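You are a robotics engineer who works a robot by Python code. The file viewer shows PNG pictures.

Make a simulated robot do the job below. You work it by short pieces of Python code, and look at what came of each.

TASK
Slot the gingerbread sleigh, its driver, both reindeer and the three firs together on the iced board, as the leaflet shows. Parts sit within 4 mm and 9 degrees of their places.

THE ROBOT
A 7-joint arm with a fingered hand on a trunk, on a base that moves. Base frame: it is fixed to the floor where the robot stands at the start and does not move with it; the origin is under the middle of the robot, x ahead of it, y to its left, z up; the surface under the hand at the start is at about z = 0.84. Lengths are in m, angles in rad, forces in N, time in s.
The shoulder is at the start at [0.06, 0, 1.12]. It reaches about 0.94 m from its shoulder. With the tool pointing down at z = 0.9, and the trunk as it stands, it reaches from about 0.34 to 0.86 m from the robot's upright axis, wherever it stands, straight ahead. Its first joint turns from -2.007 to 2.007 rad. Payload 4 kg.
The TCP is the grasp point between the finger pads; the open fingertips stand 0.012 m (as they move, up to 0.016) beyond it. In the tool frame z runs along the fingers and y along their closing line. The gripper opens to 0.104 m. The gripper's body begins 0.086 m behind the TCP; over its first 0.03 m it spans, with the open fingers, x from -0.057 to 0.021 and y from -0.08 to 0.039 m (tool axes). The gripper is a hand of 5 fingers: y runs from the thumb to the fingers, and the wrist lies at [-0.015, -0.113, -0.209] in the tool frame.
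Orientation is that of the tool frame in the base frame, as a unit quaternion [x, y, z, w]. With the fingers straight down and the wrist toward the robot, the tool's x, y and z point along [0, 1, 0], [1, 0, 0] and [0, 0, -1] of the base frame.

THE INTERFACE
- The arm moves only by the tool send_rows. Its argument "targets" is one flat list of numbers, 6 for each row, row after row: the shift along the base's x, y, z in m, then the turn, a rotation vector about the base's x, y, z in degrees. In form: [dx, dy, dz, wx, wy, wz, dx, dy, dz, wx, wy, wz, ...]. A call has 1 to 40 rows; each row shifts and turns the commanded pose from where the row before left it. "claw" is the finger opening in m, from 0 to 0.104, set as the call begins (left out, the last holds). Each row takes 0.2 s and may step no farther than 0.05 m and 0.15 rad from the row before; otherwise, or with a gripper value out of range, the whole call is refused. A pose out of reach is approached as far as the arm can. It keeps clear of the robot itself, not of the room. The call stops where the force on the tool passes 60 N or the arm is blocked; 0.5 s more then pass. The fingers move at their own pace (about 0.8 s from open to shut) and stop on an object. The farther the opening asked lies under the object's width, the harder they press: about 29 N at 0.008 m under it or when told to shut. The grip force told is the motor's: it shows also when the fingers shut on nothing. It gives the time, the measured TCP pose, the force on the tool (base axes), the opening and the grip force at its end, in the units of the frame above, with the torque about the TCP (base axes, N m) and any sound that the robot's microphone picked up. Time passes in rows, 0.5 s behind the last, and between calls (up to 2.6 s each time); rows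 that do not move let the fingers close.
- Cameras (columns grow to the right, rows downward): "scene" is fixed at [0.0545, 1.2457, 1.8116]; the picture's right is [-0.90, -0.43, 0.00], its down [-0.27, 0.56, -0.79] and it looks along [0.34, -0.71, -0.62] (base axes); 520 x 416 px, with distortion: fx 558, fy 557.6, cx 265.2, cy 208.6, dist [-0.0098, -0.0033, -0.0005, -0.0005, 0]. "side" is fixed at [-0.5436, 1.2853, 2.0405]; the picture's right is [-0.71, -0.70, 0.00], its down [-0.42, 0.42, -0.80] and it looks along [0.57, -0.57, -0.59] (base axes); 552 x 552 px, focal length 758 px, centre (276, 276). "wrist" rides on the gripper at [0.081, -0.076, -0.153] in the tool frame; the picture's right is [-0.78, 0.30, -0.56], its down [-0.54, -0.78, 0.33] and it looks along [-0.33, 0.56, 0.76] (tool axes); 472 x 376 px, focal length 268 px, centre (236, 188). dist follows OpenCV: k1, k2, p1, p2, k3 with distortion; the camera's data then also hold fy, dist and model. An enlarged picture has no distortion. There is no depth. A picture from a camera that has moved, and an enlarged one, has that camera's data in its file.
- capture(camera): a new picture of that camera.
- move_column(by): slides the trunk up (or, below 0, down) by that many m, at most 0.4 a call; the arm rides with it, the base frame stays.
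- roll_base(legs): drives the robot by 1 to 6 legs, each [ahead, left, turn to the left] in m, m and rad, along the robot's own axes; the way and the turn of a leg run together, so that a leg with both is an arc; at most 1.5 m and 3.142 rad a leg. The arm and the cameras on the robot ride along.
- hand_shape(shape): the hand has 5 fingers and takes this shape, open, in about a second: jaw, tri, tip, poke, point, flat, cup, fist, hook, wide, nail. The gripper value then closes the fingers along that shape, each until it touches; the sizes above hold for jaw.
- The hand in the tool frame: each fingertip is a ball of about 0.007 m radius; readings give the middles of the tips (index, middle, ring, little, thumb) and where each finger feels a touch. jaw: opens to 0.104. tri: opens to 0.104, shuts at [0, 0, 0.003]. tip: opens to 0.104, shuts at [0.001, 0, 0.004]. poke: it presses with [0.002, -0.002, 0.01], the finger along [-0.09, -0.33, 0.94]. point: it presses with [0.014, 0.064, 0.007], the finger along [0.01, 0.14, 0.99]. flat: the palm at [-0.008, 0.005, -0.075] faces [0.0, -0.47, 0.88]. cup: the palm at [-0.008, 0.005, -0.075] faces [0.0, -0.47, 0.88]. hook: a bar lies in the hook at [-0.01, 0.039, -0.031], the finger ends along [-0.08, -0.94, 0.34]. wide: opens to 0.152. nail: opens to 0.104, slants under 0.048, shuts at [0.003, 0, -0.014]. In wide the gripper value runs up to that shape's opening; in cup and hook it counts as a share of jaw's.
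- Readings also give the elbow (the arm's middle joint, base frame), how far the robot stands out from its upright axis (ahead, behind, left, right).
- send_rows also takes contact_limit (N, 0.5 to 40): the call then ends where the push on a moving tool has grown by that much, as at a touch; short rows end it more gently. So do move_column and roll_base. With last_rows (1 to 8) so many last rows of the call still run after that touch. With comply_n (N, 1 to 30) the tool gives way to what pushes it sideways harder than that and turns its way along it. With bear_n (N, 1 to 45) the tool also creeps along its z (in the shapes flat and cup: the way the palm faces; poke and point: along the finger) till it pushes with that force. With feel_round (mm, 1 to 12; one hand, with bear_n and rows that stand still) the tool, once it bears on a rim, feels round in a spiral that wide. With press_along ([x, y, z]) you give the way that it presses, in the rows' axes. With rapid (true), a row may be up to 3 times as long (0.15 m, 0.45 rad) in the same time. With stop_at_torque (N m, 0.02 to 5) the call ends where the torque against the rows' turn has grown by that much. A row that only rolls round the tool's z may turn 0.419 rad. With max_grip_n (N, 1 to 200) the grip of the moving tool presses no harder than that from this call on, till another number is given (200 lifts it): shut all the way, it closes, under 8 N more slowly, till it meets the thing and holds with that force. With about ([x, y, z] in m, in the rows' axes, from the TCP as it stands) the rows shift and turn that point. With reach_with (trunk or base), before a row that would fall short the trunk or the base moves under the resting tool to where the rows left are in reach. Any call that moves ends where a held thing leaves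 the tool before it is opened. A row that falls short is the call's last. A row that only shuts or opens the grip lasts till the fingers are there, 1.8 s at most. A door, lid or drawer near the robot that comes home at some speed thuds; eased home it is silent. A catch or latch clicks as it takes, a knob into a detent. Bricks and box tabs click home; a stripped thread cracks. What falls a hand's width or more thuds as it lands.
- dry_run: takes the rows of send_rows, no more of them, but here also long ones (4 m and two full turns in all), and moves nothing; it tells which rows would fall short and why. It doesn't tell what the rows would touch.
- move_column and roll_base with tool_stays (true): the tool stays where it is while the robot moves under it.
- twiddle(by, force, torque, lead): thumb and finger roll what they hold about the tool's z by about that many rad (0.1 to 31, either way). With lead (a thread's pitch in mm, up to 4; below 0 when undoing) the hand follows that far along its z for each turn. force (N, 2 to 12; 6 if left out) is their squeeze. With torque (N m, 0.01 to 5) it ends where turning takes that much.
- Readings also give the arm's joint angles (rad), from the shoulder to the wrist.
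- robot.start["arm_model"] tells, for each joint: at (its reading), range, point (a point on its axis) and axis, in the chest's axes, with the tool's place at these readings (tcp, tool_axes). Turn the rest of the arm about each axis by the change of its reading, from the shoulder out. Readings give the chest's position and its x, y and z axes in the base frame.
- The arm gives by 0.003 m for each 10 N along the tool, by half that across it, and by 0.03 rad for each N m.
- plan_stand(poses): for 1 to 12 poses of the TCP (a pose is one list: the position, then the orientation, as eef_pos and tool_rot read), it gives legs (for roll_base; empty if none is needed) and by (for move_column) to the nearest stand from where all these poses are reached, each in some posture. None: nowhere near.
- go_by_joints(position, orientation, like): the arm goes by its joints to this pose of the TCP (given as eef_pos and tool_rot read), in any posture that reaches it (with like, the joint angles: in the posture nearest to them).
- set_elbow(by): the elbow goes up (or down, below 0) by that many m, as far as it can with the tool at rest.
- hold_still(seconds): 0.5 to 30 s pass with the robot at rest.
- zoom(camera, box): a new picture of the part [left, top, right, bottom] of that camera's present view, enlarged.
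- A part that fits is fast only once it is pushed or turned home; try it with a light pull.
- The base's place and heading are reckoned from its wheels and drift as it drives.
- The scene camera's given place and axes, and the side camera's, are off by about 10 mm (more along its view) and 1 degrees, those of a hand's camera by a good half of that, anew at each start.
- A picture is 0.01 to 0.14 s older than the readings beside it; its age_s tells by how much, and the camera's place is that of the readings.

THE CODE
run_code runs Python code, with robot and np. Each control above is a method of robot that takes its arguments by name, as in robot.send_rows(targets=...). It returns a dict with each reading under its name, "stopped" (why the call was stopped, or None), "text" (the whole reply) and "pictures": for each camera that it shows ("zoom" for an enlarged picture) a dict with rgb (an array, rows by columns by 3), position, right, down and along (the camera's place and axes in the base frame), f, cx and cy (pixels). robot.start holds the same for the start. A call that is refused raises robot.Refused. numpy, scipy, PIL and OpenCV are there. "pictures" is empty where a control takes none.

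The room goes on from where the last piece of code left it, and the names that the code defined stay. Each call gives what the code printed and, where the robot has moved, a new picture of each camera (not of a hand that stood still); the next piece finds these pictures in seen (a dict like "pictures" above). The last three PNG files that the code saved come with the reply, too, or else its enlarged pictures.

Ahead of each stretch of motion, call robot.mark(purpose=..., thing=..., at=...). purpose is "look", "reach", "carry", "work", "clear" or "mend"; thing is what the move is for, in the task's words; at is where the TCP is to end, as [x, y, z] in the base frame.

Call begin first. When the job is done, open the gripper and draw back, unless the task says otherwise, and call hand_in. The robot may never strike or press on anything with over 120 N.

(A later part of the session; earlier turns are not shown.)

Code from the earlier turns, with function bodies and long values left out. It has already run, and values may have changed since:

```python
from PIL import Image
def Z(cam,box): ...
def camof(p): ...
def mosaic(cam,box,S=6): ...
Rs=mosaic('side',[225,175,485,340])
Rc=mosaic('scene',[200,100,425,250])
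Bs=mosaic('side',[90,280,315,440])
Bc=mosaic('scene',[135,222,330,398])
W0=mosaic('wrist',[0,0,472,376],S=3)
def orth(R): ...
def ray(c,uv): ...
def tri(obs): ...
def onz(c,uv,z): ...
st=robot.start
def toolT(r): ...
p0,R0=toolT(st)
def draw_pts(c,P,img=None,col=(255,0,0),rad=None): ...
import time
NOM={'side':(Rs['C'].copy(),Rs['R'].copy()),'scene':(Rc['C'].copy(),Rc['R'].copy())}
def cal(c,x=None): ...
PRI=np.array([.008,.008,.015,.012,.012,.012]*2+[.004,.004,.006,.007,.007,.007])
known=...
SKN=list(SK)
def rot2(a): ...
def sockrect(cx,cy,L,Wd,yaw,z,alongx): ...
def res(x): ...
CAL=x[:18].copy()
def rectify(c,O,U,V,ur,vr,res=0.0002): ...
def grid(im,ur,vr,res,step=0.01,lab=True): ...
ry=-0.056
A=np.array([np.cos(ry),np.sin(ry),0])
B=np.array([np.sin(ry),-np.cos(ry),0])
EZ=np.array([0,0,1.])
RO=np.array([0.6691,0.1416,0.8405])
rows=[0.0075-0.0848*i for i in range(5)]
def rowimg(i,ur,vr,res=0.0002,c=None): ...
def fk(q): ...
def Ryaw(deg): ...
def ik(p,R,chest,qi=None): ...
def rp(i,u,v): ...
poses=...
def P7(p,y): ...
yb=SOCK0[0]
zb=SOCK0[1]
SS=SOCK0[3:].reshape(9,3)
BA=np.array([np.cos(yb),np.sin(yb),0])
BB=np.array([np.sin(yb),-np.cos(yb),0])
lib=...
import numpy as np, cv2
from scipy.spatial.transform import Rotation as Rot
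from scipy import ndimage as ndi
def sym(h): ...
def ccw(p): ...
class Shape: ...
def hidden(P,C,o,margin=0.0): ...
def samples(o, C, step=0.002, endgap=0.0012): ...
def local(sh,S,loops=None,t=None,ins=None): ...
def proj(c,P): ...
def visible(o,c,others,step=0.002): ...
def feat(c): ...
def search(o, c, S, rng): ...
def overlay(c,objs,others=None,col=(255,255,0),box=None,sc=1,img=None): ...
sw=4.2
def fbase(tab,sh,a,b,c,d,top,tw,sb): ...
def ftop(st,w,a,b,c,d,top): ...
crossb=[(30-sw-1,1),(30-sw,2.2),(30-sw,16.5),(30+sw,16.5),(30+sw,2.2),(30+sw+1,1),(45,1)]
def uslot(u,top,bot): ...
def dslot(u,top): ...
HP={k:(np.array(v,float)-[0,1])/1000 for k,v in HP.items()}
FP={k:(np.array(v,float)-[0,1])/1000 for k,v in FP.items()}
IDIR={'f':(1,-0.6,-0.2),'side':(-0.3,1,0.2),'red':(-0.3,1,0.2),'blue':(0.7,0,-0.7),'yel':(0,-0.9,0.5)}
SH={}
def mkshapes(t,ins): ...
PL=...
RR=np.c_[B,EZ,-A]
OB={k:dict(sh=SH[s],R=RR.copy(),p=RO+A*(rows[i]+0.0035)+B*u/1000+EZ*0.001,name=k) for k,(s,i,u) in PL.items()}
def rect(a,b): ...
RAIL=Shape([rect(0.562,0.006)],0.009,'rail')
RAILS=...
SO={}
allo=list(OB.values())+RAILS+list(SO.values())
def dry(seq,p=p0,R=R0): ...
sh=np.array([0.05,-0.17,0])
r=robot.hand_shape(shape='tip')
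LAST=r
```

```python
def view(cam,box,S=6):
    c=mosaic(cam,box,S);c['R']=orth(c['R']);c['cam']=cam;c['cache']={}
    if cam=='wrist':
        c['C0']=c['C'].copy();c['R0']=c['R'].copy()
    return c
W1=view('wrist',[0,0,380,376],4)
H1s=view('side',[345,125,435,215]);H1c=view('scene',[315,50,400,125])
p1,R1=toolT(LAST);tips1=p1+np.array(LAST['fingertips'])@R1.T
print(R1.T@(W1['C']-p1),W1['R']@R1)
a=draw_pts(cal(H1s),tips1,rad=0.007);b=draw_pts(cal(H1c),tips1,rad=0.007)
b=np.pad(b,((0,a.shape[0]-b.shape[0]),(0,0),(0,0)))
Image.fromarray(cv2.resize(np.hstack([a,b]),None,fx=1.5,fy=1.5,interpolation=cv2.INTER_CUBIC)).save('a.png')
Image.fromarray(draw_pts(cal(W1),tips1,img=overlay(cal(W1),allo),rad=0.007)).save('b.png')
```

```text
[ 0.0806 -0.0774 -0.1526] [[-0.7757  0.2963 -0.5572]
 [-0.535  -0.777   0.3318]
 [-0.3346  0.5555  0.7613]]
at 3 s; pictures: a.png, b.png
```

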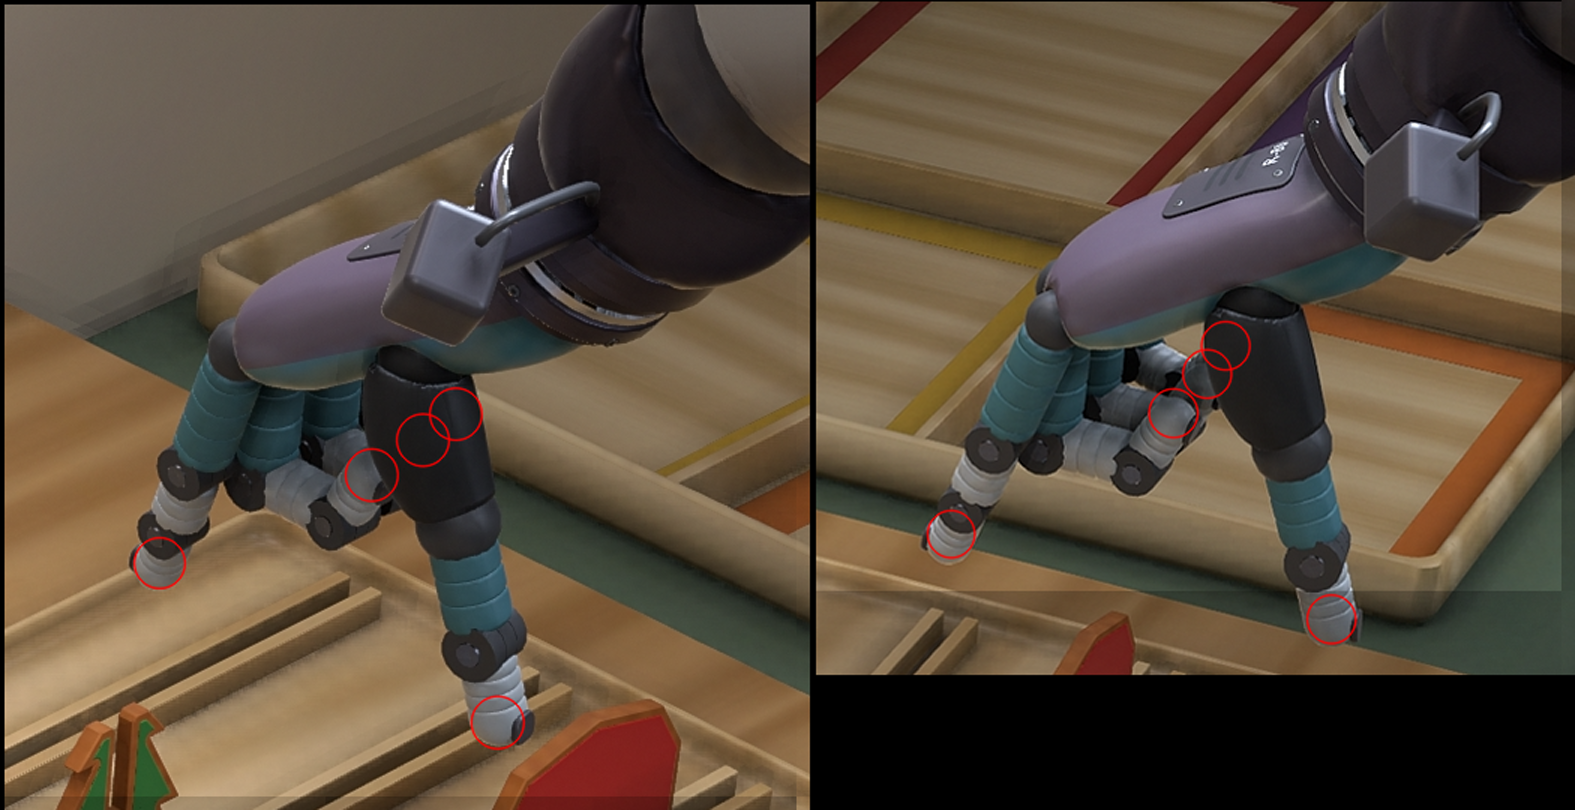

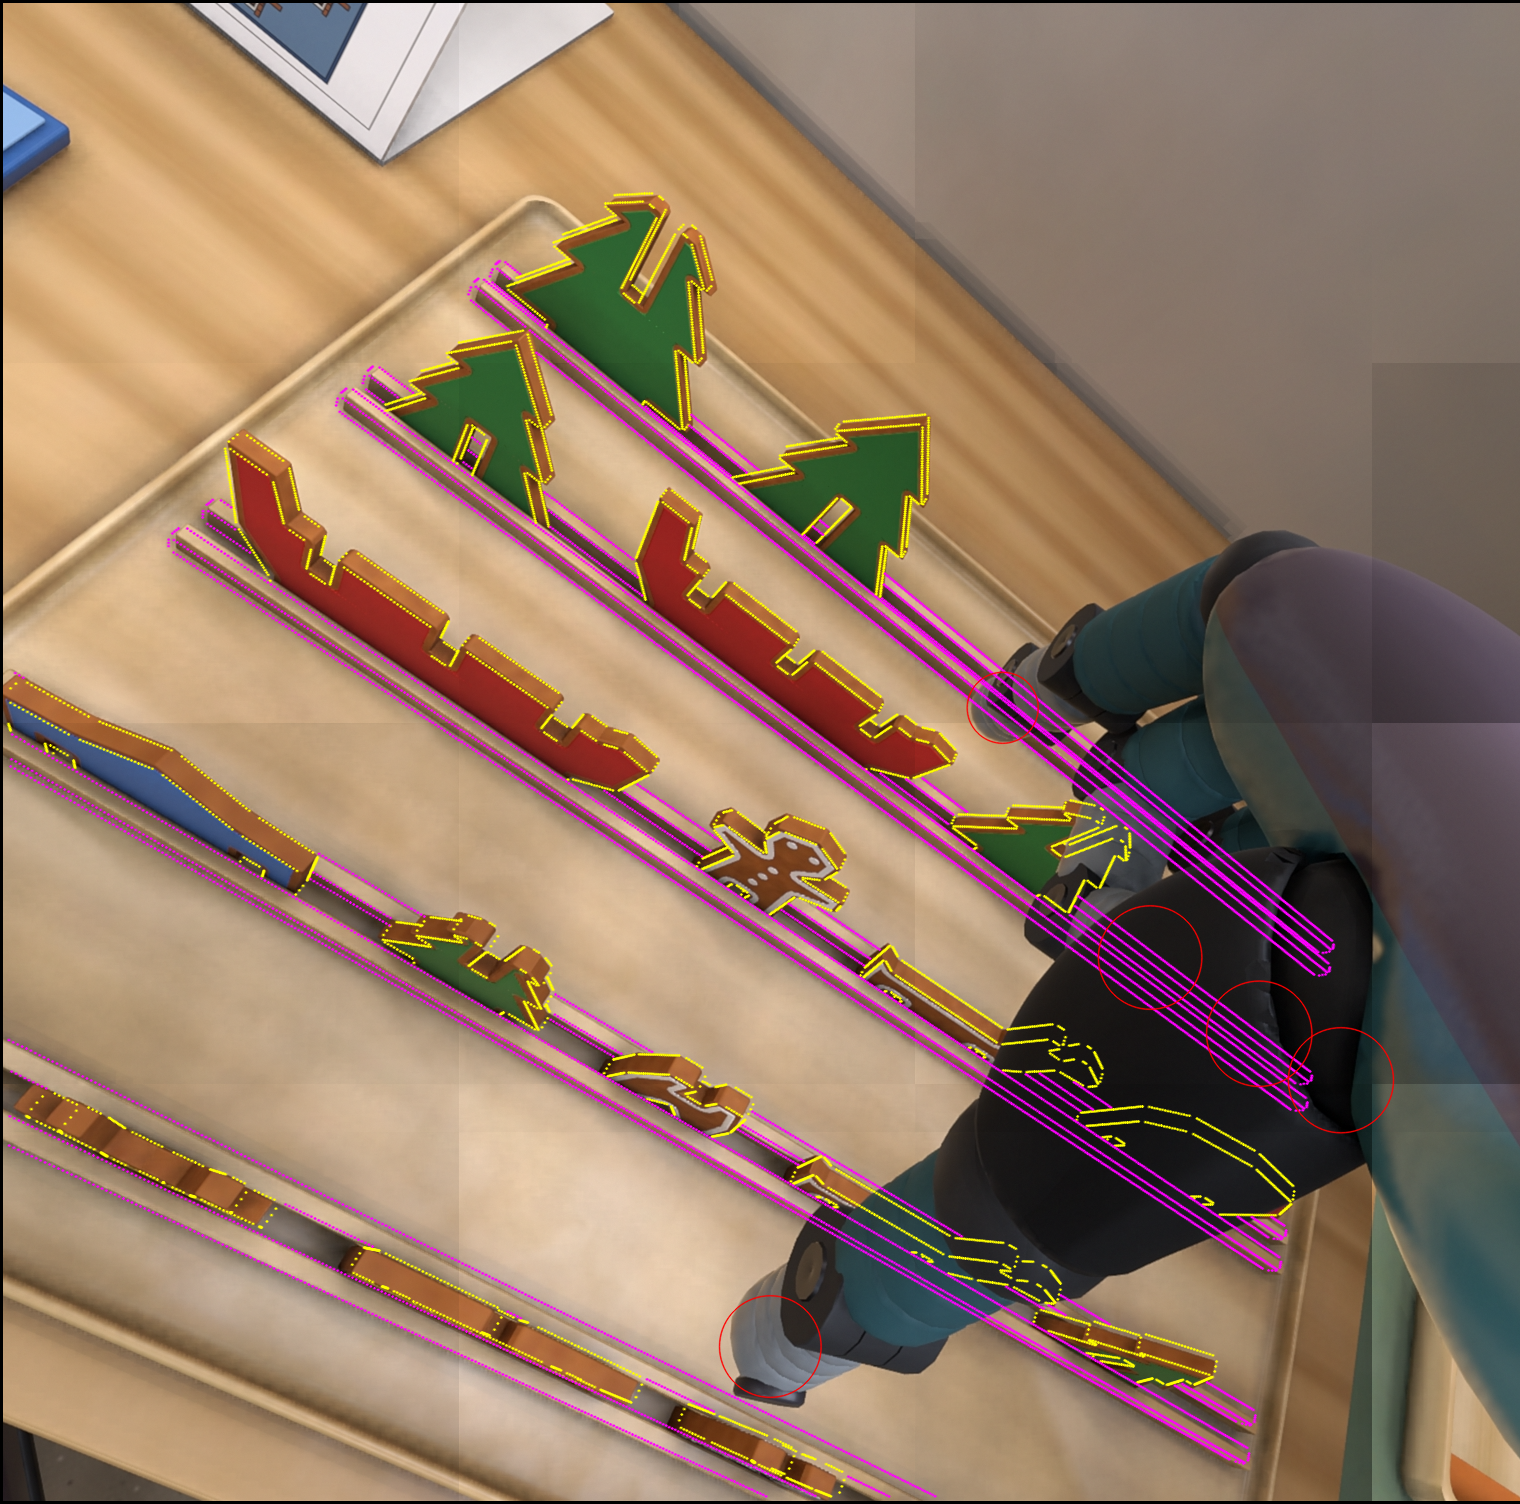

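```python
lib2=r'''
PV={};PM={};PS={}
def addp(k,v,s,m=None):
    PV[k]=np.array(v,float).ravel();PM[k]=PV[k].copy() if m is None else np.array(m,float).ravel()*np.ones(len(PV[k]));PS[k]=np.array(s,float)*np.ones(len(PV[k]))
def rv(v):
    return cv2.Rodrigues(np.array(v,float))[0]
def cal(c,x=None):
    d=dict(c)
    if c['cam']=='wrist':
        C0,Rr=c['C0'],c['R0']
        if 'id' in c:
            v=PV[c['id']];C0=C0+v[:3];Rr=Rr@rv(v[3:]).T
    else: C0,Rr=NOM[c['cam']]
    v=PV[c['cam']];d['C']=C0+v[:3]@Rr;d['R']=rv(v[3:])@Rr
    return d
def cdeps(c): return [c['cam']]+([c['id']] if 'id' in c else [])
def loops_of(s): 
    a=PV['sh_'+s].reshape(-1,2);return [sym(a*SYMM[s]) if s in HP else a]
def rackframe():
    x,y,z,yw=PV['rack'][:4];return np.array([x,y,z]),np.array([np.cos(yw),np.sin(yw),0]),np.array([np.sin(yw),-np.cos(yw),0])
# geo(key) -> R,p,loops,t,ins ; deps
def geo(key):
    ty,k=key
    if ty=='rack':
        O,A_,B_=rackframe();u,a,lean,yw=PV['r_'+k];s,i,_=PL[k]
        return np.c_[B_,EZ,-A_]@rv([lean,yw,0]),O+A_*(a-PV['rack'][4]*i)+B_*u,loops_of(s),PV['thick'][0],PV['thick'][1:]
    if ty=='free':
        f=FREE[k];v=PV[k];return rv(v[3:])@f['R'],f['p']+v[:3],loops_of(f['s']),PV['thick'][0],PV['thick'][1:]
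    if ty=='rail':
        O,A_,B_=rackframe();sp,w,h,g,L=PV['rack'][4:];i,s=k
        return np.c_[B_,A_,EZ],O+A_*(s*(g+w)/2-sp*i)+B_*L/2+EZ*h/2,[rect(L,w)],h,None
    if ty=='sock':
        bx,by,yw,z,wall,wi,h=PV['board'];u,v,L=PV['s_'+k];a=np.array([np.cos(yw),np.sin(yw),0]);b=np.array([np.sin(yw),-np.cos(yw),0])
        return (np.c_[a,-b,EZ] if k[0]=='L' else np.c_[b,a,EZ]),np.array([bx,by,z-h/2])+a*u+b*v,[rect(L+2*wall,wi+2*wall),rect(L,wi)[::-1]],h,None
def gdeps(key):
    ty,k=key
    if ty=='rack': return ['rack','r_'+k,'sh_'+PL[k][0],'thick']
    if ty=='free': return [k,'sh_'+FREE[k]['s'],'thick']
    if ty=='rail': return ['rack']
    return ['board','s_'+k]
_SC={}
def obj(key):
    R,p,l,t,ins=geo(key);ty,k=key
    sid=PL[k][0] if ty=='rack' else FREE[k]['s'] if ty=='free' else 'rail' if ty=='rail' else k
    s=_SC.get(sid)
    if s is None or abs(s.t-t)>3e-5 or max(np.abs(a-b).max() for a,b in zip(s.loops,l))>3e-5:
        if ty in('rack','free'):
            s=Shape(l,t,'part',tuple(ins) if SH[sid].inlay else None);s.idir=SH[sid].idir;s.name=sid
        else: s=Shape(l,t,ty)
        _SC[sid]=s
    return dict(sh=s,R=R,p=p,key=key)
def match(views,rng,step=0.002,only=None):
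    G=[]
    for c in views:
        cc=cal(c);objs=[obj(k) for k in c['keys']]
        for o in objs:
            if only is not None and o['key'] not in only: continue
            q=proj(cc,o['p'])[0];H,W=c['img'].shape[:2];dz=(o['p']-cc['C'])@cc['R'][2];m=(0.3 if o['sh'].kind=='rail' else 0.13)*cc['f']/max(dz,0.05)
            if q[0]<-m or q[0]>W+m or q[1]<-m or q[1]>H+m: continue
            near=[b for b in objs if b is not o and (b['sh'].kind=='rail' or o['sh'].kind=='rail' or np.linalg.norm(b['p']-o['p'])<0.25)]
            S=visible(o,cc,near,step*(4 if o['sh'].kind=='rail' else 1))
            if o['sh'].kind!='part' and len(S): S=S[(S[:,3]>0)|(S[:,4]==3)|((o['sh'].kind=='sock')&(S[:,0]==0))]
            if len(S)<2: continue
            S,tg,nq,pp,d=search(o,cc,S,rng)
            if len(S)<2: continue
            sig=np.sqrt(0.6**2+(0.00012*pp)**2)*np.array([1,1.8,1,1])[S[:,4].astype(int)]*(1.5 if o['sh'].kind=='rail' else 1)
            if o['sh'].kind=='sock': sig=sig*np.where(S[:,3]<0,2.5,1)
            G.append(dict(c=c,key=o['key'],sh=o['sh'],S=S,tg=tg,nq=nq,sig=sig,pp=pp))
    return G
def gres(g):
    if 'fn' in g: return g['fn']()
    R,p,l,t,ins=geo(g['key']);P=local(g['sh'],g['S'],l,t,ins)[0]@R.T+p
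    return np.sum((proj(cal(g['c']),P)-g['tg'])*g['nq'],1)/g['sig']
def solve(G,free,iters=2,cs=1.5,wedge=0.3):
    idx={};n=0
    for k in free: idx[k]=n;n+=len(PV[k])
    for it in range(iters):
        H=np.zeros((n,n));b=np.zeros(n)
        for k in free:
            s=slice(idx[k],idx[k]+len(PV[k]));H[s,s]+=np.diag(1/PS[k]**2);b[s]+=(PV[k]-PM[k])/PS[k]**2
        for g in G:
            deps=[k for k in (g['deps'] if 'fn' in g else cdeps(g['c'])+gdeps(g['key'])) if k in idx]
            r0=gres(g);g['r']=r0
            if not deps: continue
            J=[];I=[]
            for k in deps:
                for j in range(len(PV[k])):
                    o=PV[k][j];PV[k][j]=o+1e-6;J.append((gres(g)-r0)/1e-6);PV[k][j]=o;I.append(idx[k]+j)
            J=np.array(J).T;w=np.ones(len(r0)) if 'fn' in g else wedge/(1+(r0/cs)**2)
            H[np.ix_(I,I)]+=J.T@(J*w[:,None]);b[I]+=J.T@(w*r0)
        dx=-np.linalg.solve(H,b)
        for k in free: PV[k]+=dx[idx[k]:idx[k]+len(PV[k])]
    sd=np.sqrt(np.diag(np.linalg.inv(H)))
    return {k:sd[idx[k]:idx[k]+len(PV[k])] for k in free}
def stats(G):
    out={}
    for g in G:
        if 'fn' not in g: out.setdefault(g['c'].get('id',g['c']['cam']),[]).append(gres(g)*g['sig']/g['pp']*1000)
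    return {k:(len(np.concatenate(v)),round(float(np.median(np.abs(np.concatenate(v)))),2)) for k,v in out.items()}
'''
open('lib2.py','w').write(lib2);exec(lib2)
FREE={};SYMM={k:np.where(np.abs(v)<1e-9,[0,1],[1,1]) for k,v in HP.items()}
addp('side',CAL[:6],PRI[:6],0);addp('scene',CAL[6:12],PRI[6:12],0);addp('wrist',CAL[12:],PRI[12:],0)
W0['id']='w0';addp('w0',np.zeros(6),[.002,.002,.0007,.0015,.0015,.003]);W1['id']='w1';addp('w1',np.zeros(6),[.0006]*3+[.0015]*3)
O=RO+A*(rows[0]+0.0035)+EZ*0.001+B*0.001
addp('rack',[*O,ry,0.0848,0.006,0.009,0.0095,0.560],[.02,.02,.02,.05,.002,.002,.002,.002,.01])
for k,(s,i,u) in PL.items(): addp('r_'+k,[u/1000-0.001,0,0,0],[.005,.0004,.01,.004])
for k,v in {**HP,**FP}.items(): addp('sh_'+k,v,np.where(np.abs(v[:,1:2])<0.0015,[0.001,0.00005],[0.0008,0.0008]).ravel())
addp('thick',[0.007,0.0018,0.0003],[.001,.0005,.0003])
bc=SS[:,:2].mean(0)
addp('board',[*bc,yb,zb,0.0045,0.0082,0.010],[.02,.02,.05,.02,.001,.001,.002])
for k,v in zip(SKN,SS): addp('s_'+k,[(v[:2]-bc)@BA[:2],(v[:2]-bc)@BB[:2],v[2]-0.0085],0.002)
KRAIL=[('rail',(i,s)) for i in range(5) for s in(-1,1)];KSOCK=[('sock',k) for k in SKN];KRACK=[('rack',k) for k in PL]
for c in (Rs,Rc,W0,W1): c['keys']=KRAIL+KRACK
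for c in (Bs,Bc): c['keys']=KSOCK
def handcaps(r):
    p,R=toolT(r);t=np.array(r['fingertips']);w=lambda a:p+R@np.array(a)
    C=[(t[4],t[4]+(np.array([0.004,-0.03,-0.075])-t[4])*0.5,0.0105),(t[4]+(np.array([0.004,-0.03,-0.075])-t[4])*0.6,[0.004,-0.03,-0.095],0.017),
       (t[0],[0.008,0.035+0.35*(t[0][1]-0.007),-0.035],0.010),([0.008,0.035+0.35*(t[0][1]-0.007),-0.035],[0.012,0.025,-0.08],0.011),
       ([-0.01,0.008,-0.03],[-0.01,0.034,-0.04],0.010),([-0.025,0.005,-0.035],[-0.025,0.03,-0.045],0.011),([0,0.01,-0.095],[-0.01,-0.07,-0.16],0.028),([-0.03,0.01,-0.085],[-0.025,-0.07,-0.16],0.028)]
    return [(w(a),w(b),rr) for a,b,rr in C]
W0['caps']=handcaps(st);W1['caps']=handcaps(LAST)
def tipobs(P,c,uv,sig,blk):
    return dict(fn=lambda:(proj(cal(c),P+PV[blk])[0]-uv)/sig,deps=cdeps(c)+[blk])
addp('t0',np.zeros(3),[.002,.002,.0007]);addp('t1',np.zeros(3),.0006)
TG=[tipobs(P,c,uv,3,'t0') for P,c,uv in known if c is not W0]
TG+=[tipobs(tips1[0],H1s,np.array([158,562])/1.5,2,'t1'),tipobs(tips1[4],H1s,np.array([499,720])/1.5,2,'t1'),tipobs(tips1[0],H1c,np.array([140,537])/1.5,2,'t1'),tipobs(tips1[4],H1c,np.array([519,617])/1.5,2,'t1'),
 tipobs(tips1[0],W1,np.array([1003,708]),5,'t1'),tipobs(tips1[4],W1,np.array([775,1345]),7,'t1')]
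VS=[Rs,Rc,Bs,Bc,W0,W1]
t0=time.time()
for rng in (0.003,0.002):
    G=match(VS,rng,0.004);sd=solve(G+TG,[k for k in PV if not k.startswith('sh_') and k!='thick'],2,cs=4);print(stats(G),time.time()-t0)
for k in ('side','scene','wrist','w0','w1','rack','board','t0','t1'): print(k,PV[k],sd[k])
```

```text
{'side': (3480, 0.2), 'scene': (3542, 0.22), 'w0': (1361, 0.52), 'w1': (1822, 0.34)} 4.1487202644348145
{'side': (3584, 0.18), 'scene': (3571, 0.18), 'w0': (1358, 0.38), 'w1': (1882, 0.29)} 6.820792198181152
side [-0.0031  0.0011 -0.0068  0.0025 -0.0082  0.0036] [0.0045 0.0009 0.0015 0.0003 0.0022 0.0016]
scene [-0.0041 -0.0018 -0.0027  0.0059 -0.016  -0.0038] [0.0036 0.0009 0.0015 0.0003 0.0022 0.0017]
wrist [ 0.0042 -0.0013  0.0051 -0.0016  0.002   0.0064] [0.0009 0.0009 0.0012 0.0019 0.0015 0.0024]
w0 [ 0.0012 -0.0008  0.0004 -0.0007  0.001  -0.0004] [0.0008 0.0007 0.0005 0.0011 0.0011 0.0013]
w1 [-0.     -0.     -0.0003  0.0006 -0.001   0.0004] [0.0006 0.0006 0.0005 0.0011 0.0011 0.0013]
rack [ 0.6816  0.1415  0.8425 -0.0612  0.0853  0.0057  0.0099  0.0086  0.5622] [0.0009 0.0013 0.0009 0.0027 0.     0.0001 0.0001 0.0001 0.0003]
board [0.4695 0.463  0.0582 0.8611 0.0048 0.0081 0.0084] [0.0017 0.0013 0.0028 0.0009 0.     0.0001 0.0002]
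t0 [ 0.0001 -0.0001 -0.    ] [0.0011 0.0014 0.0006]
t1 [-0.0001  0.     -0.    ] [0.0006 0.0006 0.0006]
at 3 s; pictures: none, as the robot has not moved
```

```python
for rng in (0.002,0.0015,0.001,0.001):
    G=match(VS,rng,0.002);sd=solve(G+TG,list(PV),2,cs=2);print(stats(G),time.time()-t0)
for k in ('side','scene','wrist','w0','w1','rack','board','thick','t0','t1'): print(k,PV[k],sd[k])
for k in PL: print(k,PV['r_'+k]*[1000,1000,57.3,57.3])
for k in SKN: print(k,PV['s_'+k]*1000)
for k in list(HP)+list(FP): print(k,np.round(PV['sh_'+k].reshape(-1,2)*1000,1).tolist())
def show(c,name,box=None,sc=1): 
    im=overlay(cal(c),[obj(k) for k in c['keys']],box=box,sc=sc);Image.fromarray(im).save(name);return im
show(W1,'a.png',[200,170,1000,930],1.7);show(Rs,'b.png',[380,300,1180,900],1.8);
```

```text
{'side': (6532, 0.11), 'scene': (6481, 0.1), 'w0': (2475, 0.18), 'w1': (3423, 0.12)} 22.01779341697693
{'side': (6730, 0.1), 'scene': (6661, 0.09), 'w0': (2522, 0.14), 'w1': (3548, 0.1)} 27.430426120758057
{'side': (6676, 0.09), 'scene': (6551, 0.09), 'w0': (2440, 0.12), 'w1': (3528, 0.09)} 34.856911420822144
{'side': (6684, 0.09), 'scene': (6511, 0.09), 'w0': (2437, 0.12), 'w1': (3543, 0.09)} 41.3165009021759
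side [-0.0016  0.0014 -0.0015  0.0019 -0.0077  0.0025] [0.0045 0.001  0.0028 0.0003 0.0022 0.0017]
scene [-0.0031 -0.0032  0.0006  0.0062 -0.0155 -0.0048] [0.0037 0.001  0.0024 0.0003 0.0022 0.0017]
wrist [ 0.0041 -0.001   0.0054 -0.003   0.0031  0.0053] [0.0009 0.0009 0.0012 0.0019 0.0015 0.0024]
w0 [ 0.001  -0.0015 -0.0001  0.0004  0.0006  0.0009] [0.0007 0.0007 0.0005 0.0011 0.0011 0.0013]
w1 [-0.      0.0001  0.0001 -0.0004 -0.0006  0.0001] [0.0006 0.0006 0.0005 0.0011 0.0011 0.0013]
rack [ 0.6808  0.1415  0.8439 -0.0623  0.0851  0.0057  0.0101  0.0086  0.5597] [0.001  0.0013 0.0009 0.0027 0.0001 0.0001 0.0001 0.0001 0.0008]
board [0.4697 0.4617 0.0573 0.862  0.0048 0.0081 0.0083] [0.0017 0.0014 0.0028 0.001  0.     0.     0.0001]
thick [0.0066 0.0025 0.0001] [0. 0. 0.]
t0 [ 0.      0.0002 -0.0001] [0.0011 0.0014 0.0006]
t1 [-0.0001  0.0001  0.    ] [0.0006 0.0006 0.0006]
fb1 [55.589  -0.0345 -0.1179 -0.0099]
ft1 [175.733    0.0195  -0.0564   0.0011]
ft2 [47.3094  0.0856 -0.0493  0.0194]
sideA [193.1721   0.3068   0.104    0.0277]
fb2 [339.1764   0.0985  -0.0558   0.0239]
sideB [89.5722  0.2907  0.0559 -0.0052]
drv [227.7189   1.3443   1.0306   0.2333]
bodyA [332.0866   0.8959   0.9913   0.1671]
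red [469.2271   0.2756   0.0482  -0.0262]
blue [55.5954  0.0424 -0.2663  0.0044]
fb3 [160.0668   0.0921  -0.0345   0.0618]
legA [242.5616   0.2362   0.1253  -0.0339]
bodyB [340.926    1.585    2.017    0.3456]
ft3 [462.5365   0.2905  -0.0146  -0.1444]
legB [33.4592  0.0964 -0.0229 -0.1009]
antA [118.6402  -0.1966  -0.6374   0.1014]
yel [225.9665  -0.2033  -1.1227   0.0252]
legC [323.8348   0.754    0.5855   0.5645]
antB [409.1645   0.2092   0.0515   0.0261]
legD [494.3105   0.4227   0.2044   0.1596]
F1 [  82.3438 -146.7003   53.0396]
F2 [ 82.2402 -26.587   43.7886]
F3 [82.1871 93.4577 35.3851]
S1 [  -7.6668 -116.8063  121.1523]
S2 [ -67.6805 -116.8515  121.1319]
L1 [-77.8052  14.2715  48.9715]
L2 [-77.8363  62.3307  49.0046]
L3 [-7.8575 94.4098 49.0218]
L4 [ -7.8907 142.462   48.9708]
fb1 [[25.1, -0.0], [25.5, 12.4], [45.6, 12.3], [24.5, 50.5], [35.4, 50.6], [15.2, 85.1], [24.5, 84.7], [10.4, 100.6], [5.3, 100.1], [4.4, 99.1], [4.4, 55.5]]
fb2 [[20.3, 0.0], [20.9, 12.3], [37.4, 12.3], [19.9, 43.5], [28.9, 43.7], [12.0, 72.5], [19.9, 71.8], [10.1, 82.8], [5.3, 82.0], [4.5, 81.2], [4.5, 46.5]]
fb3 [[16.8, -0.0], [16.6, 12.3], [30.0, 12.4], [15.8, 38.0], [23.3, 37.7], [9.7, 60.8], [16.0, 60.3], [10.3, 66.8], [5.3, 66.3], [4.3, 65.3], [4.4, 38.7]]
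ft1 [[4.5, 45.2], [4.4, 1.2], [5.2, 0.0], [46.5, 0.0], [24.2, 39.6], [35.5, 39.5], [15.6, 73.2], [24.6, 73.4], [0.0, 108.7]]
ft2 [[4.5, 36.1], [4.2, 1.2], [5.2, 0.0], [38.3, -0.0], [19.8, 32.7], [29.1, 32.6], [12.7, 60.3], [20.0, 60.4], [0.0, 90.7]]
ft3 [[4.3, 28.0], [4.6, 1.2], [5.2, 0.0], [30.0, 0.0], [15.9, 27.0], [23.3, 26.3], [9.8, 49.0], [15.9, 48.7], [0.0, 74.5]]
drv [[4.2, 15.9], [4.0, 1.2], [5.2, 0.0], [18.3, 0.0], [13.0, 39.0], [29.4, 43.6], [28.0, 52.7], [7.3, 50.5], [14.5, 60.6], [13.6, 73.6], [0.0, 81.5]]
red [[24.8, 0.0], [25.6, 1.2], [25.8, 15.7], [34.4, 15.4], [34.5, 1.2], [35.2, 0.0], [45.6, -0.0], [45.3, 43.7], [33.5, 61.3], [0.0, 69.0]]
blue [[24.8, 0.0], [25.9, 1.2], [25.8, 15.6], [34.4, 15.1], [34.3, 1.2], [35.2, 0.0], [45.9, -0.0], [45.6, 33.4], [23.8, 37.3], [0.0, 51.1]]
yel [[24.8, -0.0], [25.4, 1.2], [24.9, 17.1], [35.4, 16.7], [35.2, 1.2], [35.2, -0.0], [45.2, -0.0], [45.6, 32.9], [5.0, 32.6], [5.1, 32.3], [4.8, 18.6]]
leg [[0.0, 15.8], [9.2, -0.0], [23.5, -0.0], [21.9, 25.0], [14.9, 51.3], [5.6, 51.4], [4.3, 49.9], [4.7, 37.2]]
ant [[4.2, 10.3], [4.2, 1.2], [5.2, -0.0], [13.1, 0.0], [12.8, 17.9], [31.4, 23.5], [32.9, 32.9], [22.2, 29.0], [23.7, 45.1], [15.5, 45.2], [10.9, 27.2], [0.0, 23.3]]
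side [[60.2, 0.0], [59.3, 10.8], [75.8, 23.8], [79.6, 51.2], [66.1, 54.8], [59.0, 49.0], [50.2, 48.6], [49.5, 47.9], [49.5, 30.7], [40.7, 30.8], [40.7, 47.7], [39.9, 48.8], [5.2, 48.8], [4.4, 48.0], [4.3, 30.7], [-4.4, 30.7], [-4.4, 47.9], [-5.2, 48.9], [-39.8, 48.9], [-40.6, 48.0], [-40.8, 30.7], [-49.5, 30.8], [-49.4, 47.8], [-50.3, 48.9], [-58.5, 48.8], [-64.3, 71.0], [-79.6, 71.0], [-73.6, 29.6], [-59.3, 10.8], [-59.7, -0.0]]
body [[-37.6, 0.0], [-29.2, 0.0], [-29.1, 1.2], [-28.9, 11.1], [-19.8, 11.0], [-19.4, 1.2], [-18.8, 0.0], [18.8, 0.0], [19.8, 1.2], [19.7, 11.0], [28.1, 11.0], [28.1, 1.2], [29.2, 0.0], [36.8, 0.0], [41.7, 19.1], [44.1, 41.1], [60.5, 44.1], [62.5, 49.5], [47.1, 60.3], [41.3, 58.9], [41.2, 58.0], [41.4, 48.4], [31.6, 48.3], [31.8, 58.1], [30.7, 59.5], [25.1, 59.4], [22.1, 28.2], [-37.0, 27.5], [-45.9, 35.8]]
at 3 s; pictures: a.png, b.png
```

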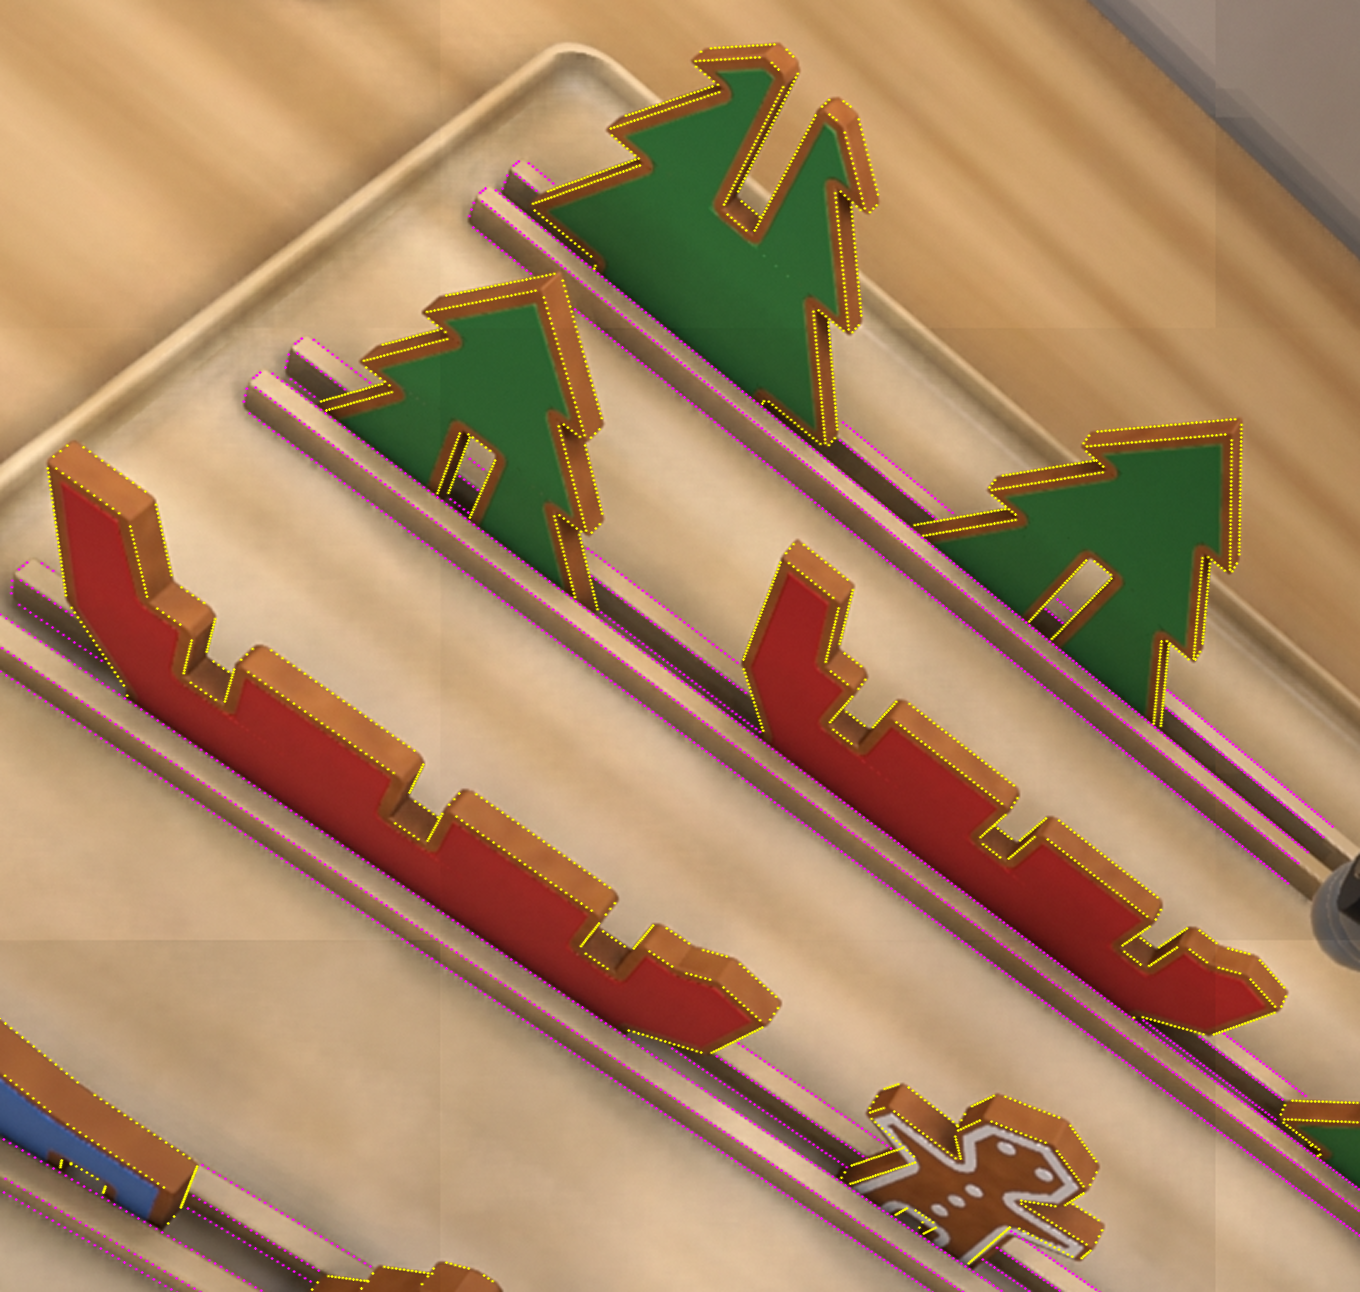

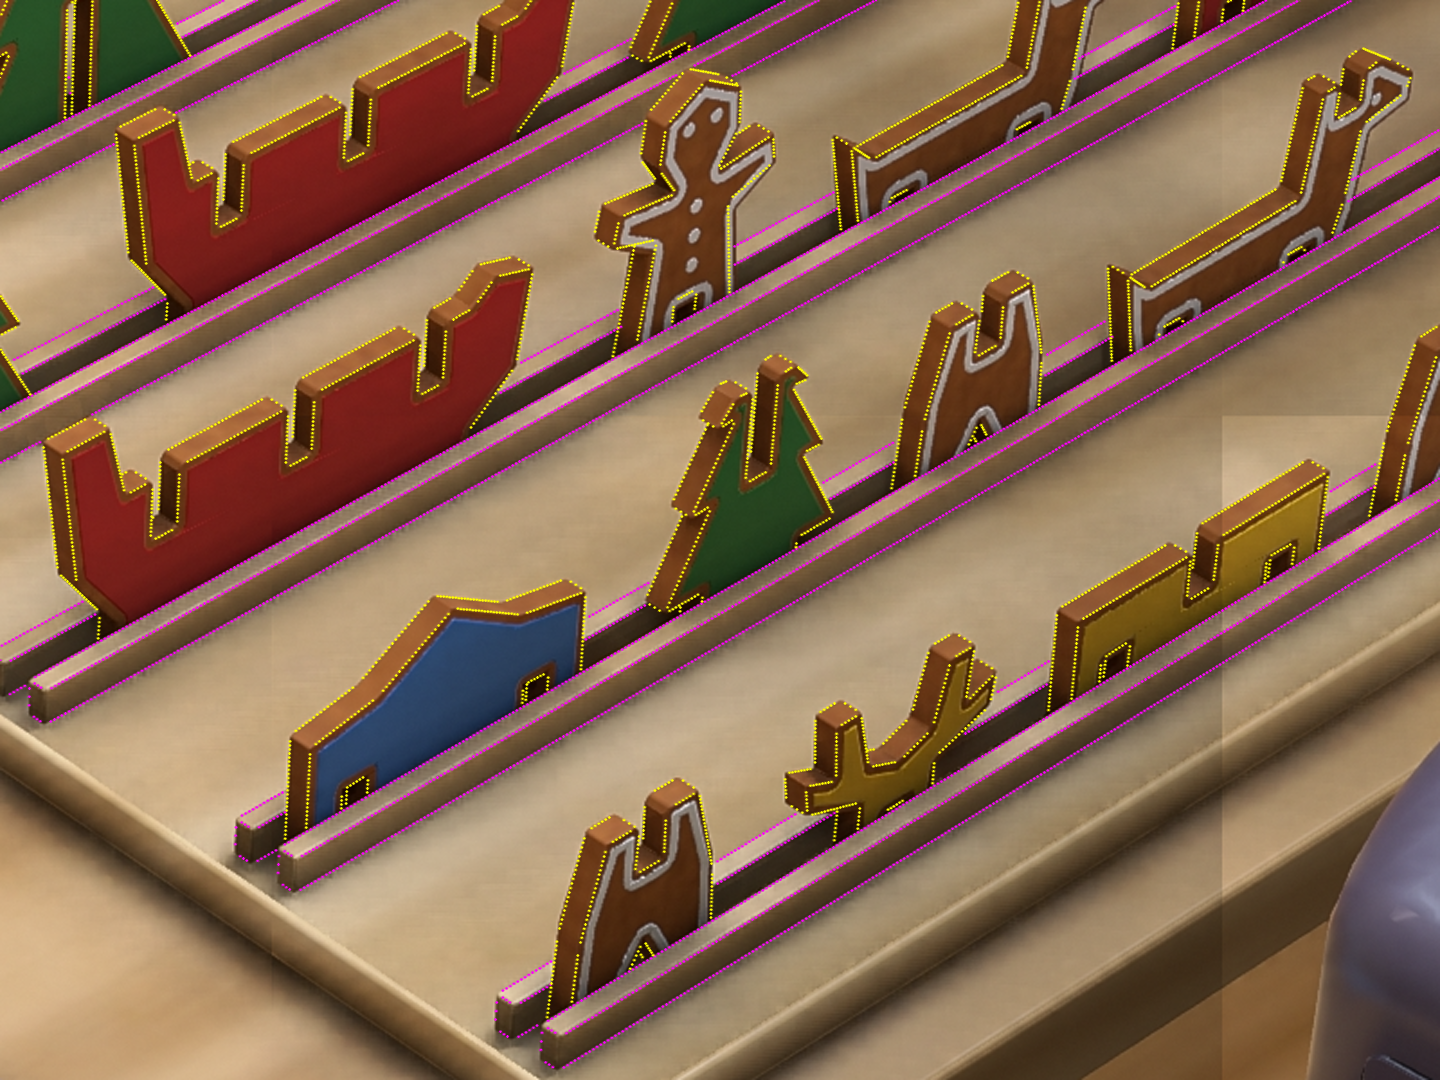

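```python
lib=lib.replace("""        if il.any(): g[il]=np.maximum(0,df[il]@np.array(o['sh'].idir))*3
""","""        if il.any() and o['sh'].name in PIPED:
            wpx=int(np.clip(np.median(pp)*0.0011*2,4,18));Bl=ndi.gaussian_filter1d(prof[...,2]-0.3*prof[...,0],wpx/3.0,axis=1,mode='nearest')
            Bp=np.pad(Bl,((0,0),(wpx,wpx)),mode='edge');rd=(Bl-0.5*(Bp[:,2*wpx:]+Bp[:,:-2*wpx]))[:,2:-2]
            g[il]=np.maximum(rd[il],0)*1.5
        elif il.any(): g[il]=np.maximum(0,df[il]@np.array(o['sh'].idir))*3
""").replace("""        good&=(col[:,0]>1.12*col[:,1])&(col[:,0]>1.25*col[:,2])
""","""        gg=(col[:,0]>1.12*col[:,1])&(col[:,0]>1.25*col[:,2])
        if o['sh'].name in PIPED:
            ko=np.clip(k+2+4,0,len(ds)-1);co=(prof[i,ko]/8)**2
            front=S[:,3]*((c['C']-o['p'])@o['R'][:,2])>0
            gg=np.where(S[:,4]==2,True,gg&(S[:,4]!=1)&~front)
        good&=gg
""").replace("K=int(np.ceil(rp.max()))+3","K=int(np.ceil(rp.max()))+8")
lib2=lib2.replace("loops_of(s),PV['thick'][0],PV['thick'][1:]","loops_of(s),PV['thick'][0],PV['thick'][3:] if s in PIPED else PV['thick'][1:3]").replace("loops_of(f['s']),PV['thick'][0],PV['thick'][1:]","loops_of(f['s']),PV['thick'][0],PV['thick'][3:] if f['s'] in PIPED else PV['thick'][1:3]")
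PIPED=('drv','leg','body')
sv=(PV,PM,PS);exec(lib);exec(lib2);PV,PM,PS=sv
for k in ('yel','ant'): SH[k].inlay=(0.002,0);SH[k].idir=(0.4,-1,0.4)
for k in PIPED: SH[k].inlay=(0.002,0)
addp('thick',[0.0066,0.0025,0.0001,0.0022,0.0004],[.001,.0005,.0003,.0005,.0003])
for k in PL: 
    addp('r_'+k,[PV['r_'+k][0],0.0001,0,0],[.005,.00015,.002,.001])
    if PL[k][0] in PIPED: PV['r_'+k][0]=PL[k][2]/1000-0.0015
for k in PIPED+('yel','ant'): PV['sh_'+k]=PM['sh_'+k].copy()
for rng in (0.002,0.0015,0.001,0.001):
    G=match(VS,rng,0.002);sd=solve(G+TG,list(PV),2,cs=2);print(stats(G))
for k in ('side','scene','wrist','w0','w1','rack','board','thick','t0','t1'): print(k,PV[k],sd[k])
for k in PL: print(k,PV['r_'+k]*[1000,1000,57.3,57.3])
for k in PIPED+('yel','ant'): print(k,np.round(PV['sh_'+k].reshape(-1,2)*1000,1).tolist())
show(W1,'a.png',[550,750,1150,1250],2);show(Rs,'b.png',[680,230,1380,830],2);
```

```text
{'side': (7065, 0.1), 'scene': (6282, 0.09), 'w0': (2451, 0.12), 'w1': (3535, 0.12)}
{'side': (7245, 0.1), 'scene': (6313, 0.08), 'w0': (2458, 0.11), 'w1': (3599, 0.11)}
{'side': (7165, 0.1), 'scene': (6215, 0.08), 'w0': (2397, 0.1), 'w1': (3554, 0.09)}
{'side': (7169, 0.09), 'scene': (6216, 0.07), 'w0': (2384, 0.1), 'w1': (3534, 0.09)}
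side [-0.0007  0.0012  0.0004  0.0018 -0.0073  0.0021] [0.0045 0.001  0.0028 0.0003 0.0022 0.0017]
scene [-0.0028 -0.0041  0.0017  0.0065 -0.0154 -0.0052] [0.0036 0.0009 0.0024 0.0003 0.0022 0.0017]
wrist [ 0.0039 -0.0009  0.0057 -0.0035  0.0027  0.0048] [0.0009 0.0009 0.0012 0.0019 0.0014 0.0024]
w0 [ 0.0009 -0.0013 -0.0003  0.0005  0.0004  0.0007] [0.0007 0.0007 0.0005 0.0011 0.0011 0.0013]
w1 [-0.      0.      0.0002 -0.0005 -0.0004  0.0001] [0.0006 0.0006 0.0005 0.0011 0.0011 0.0013]
rack [ 0.6807  0.1412  0.8441 -0.0626  0.085   0.0057  0.0102  0.0086  0.5589] [0.001  0.0013 0.0009 0.0027 0.0001 0.0001 0.0001 0.0001 0.0008]
board [0.47   0.4611 0.057  0.8622 0.0048 0.0081 0.0083] [0.0017 0.0014 0.0028 0.001  0.     0.     0.0001]
thick [0.0066 0.0025 0.0001 0.0026 0.0003] [0.     0.     0.     0.0001 0.    ]
t0 [ 0.      0.0003 -0.0001] [0.0011 0.0014 0.0006]
t1 [-0.0001  0.0001  0.    ] [0.0006 0.0006 0.0006]
fb1 [55.503   0.025  -0.0397 -0.0036]
ft1 [175.5116   0.0504  -0.006    0.0035]
ft2 [47.2447  0.0941  0.0018  0.0039]
sideA [192.9391   0.2389   0.042    0.0214]
fb2 [338.6993   0.0913  -0.0011   0.0021]
sideB [89.4753  0.2229  0.0192  0.0044]
drv [227.5252   0.3019   0.1424   0.0166]
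bodyA [332.4567   0.1053   0.0351  -0.0027]
red [468.4539   0.1799   0.0225  -0.0008]
blue [55.5758  0.1196 -0.0603  0.0058]
fb3 [159.9035   0.0937   0.0022   0.0112]
legA [242.2835   0.141    0.0004  -0.0005]
bodyB [341.265    0.106    0.0025   0.0032]
ft3 [461.7972   0.2284  -0.0116  -0.0149]
legB [33.5751  0.1716  0.0061 -0.0053]
antA [118.5257   0.0879  -0.1334   0.0292]
yel [225.6012   0.0477  -0.3501   0.0231]
legC [323.5554   0.1863  -0.0205   0.0007]
antB [408.5343   0.1684   0.0172   0.0196]
legD [493.5979   0.1669  -0.0293  -0.0024]
drv [[4.6, 14.4], [4.5, 1.2], [5.2, 0.0], [19.5, 0.0], [14.4, 36.2], [29.4, 43.5], [27.8, 53.0], [7.4, 50.7], [14.5, 60.8], [13.7, 73.4], [0.0, 81.2]]
leg [[0.0, 17.7], [10.5, -0.0], [23.5, -0.0], [21.8, 26.2], [14.8, 51.3], [5.7, 51.4], [4.4, 50.1], [4.9, 37.1]]
body [[-39.9, -0.0], [-29.2, 0.0], [-28.2, 1.2], [-28.2, 11.8], [-19.8, 11.8], [-19.8, 1.2], [-18.8, 0.0], [18.8, 0.0], [19.8, 1.2], [19.8, 11.7], [28.2, 11.7], [28.2, 1.2], [29.2, 0.0], [37.4, -0.0], [43.7, 18.8], [45.9, 38.7], [60.9, 41.3], [61.5, 49.6], [46.9, 60.0], [41.3, 58.9], [40.6, 58.0], [40.6, 48.9], [31.8, 48.9], [31.6, 57.9], [30.5, 59.1], [24.5, 59.4], [20.8, 28.9], [-35.9, 28.1], [-46.6, 35.8]]
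yel [[24.8, -0.0], [26.1, 1.2], [25.7, 16.3], [34.5, 16.4], [34.1, 1.2], [35.2, -0.0], [45.7, -0.0], [45.6, 33.2], [5.4, 33.1], [4.9, 32.2], [4.5, 19.0]]
ant [[4.2, 9.5], [4.2, 1.2], [5.2, -0.0], [12.8, 0.0], [13.5, 15.8], [31.5, 23.8], [32.8, 32.9], [22.4, 29.3], [23.7, 45.2], [15.3, 45.2], [10.6, 27.5], [0.0, 23.4]]
at 3 s; pictures: a.png, b.png
```

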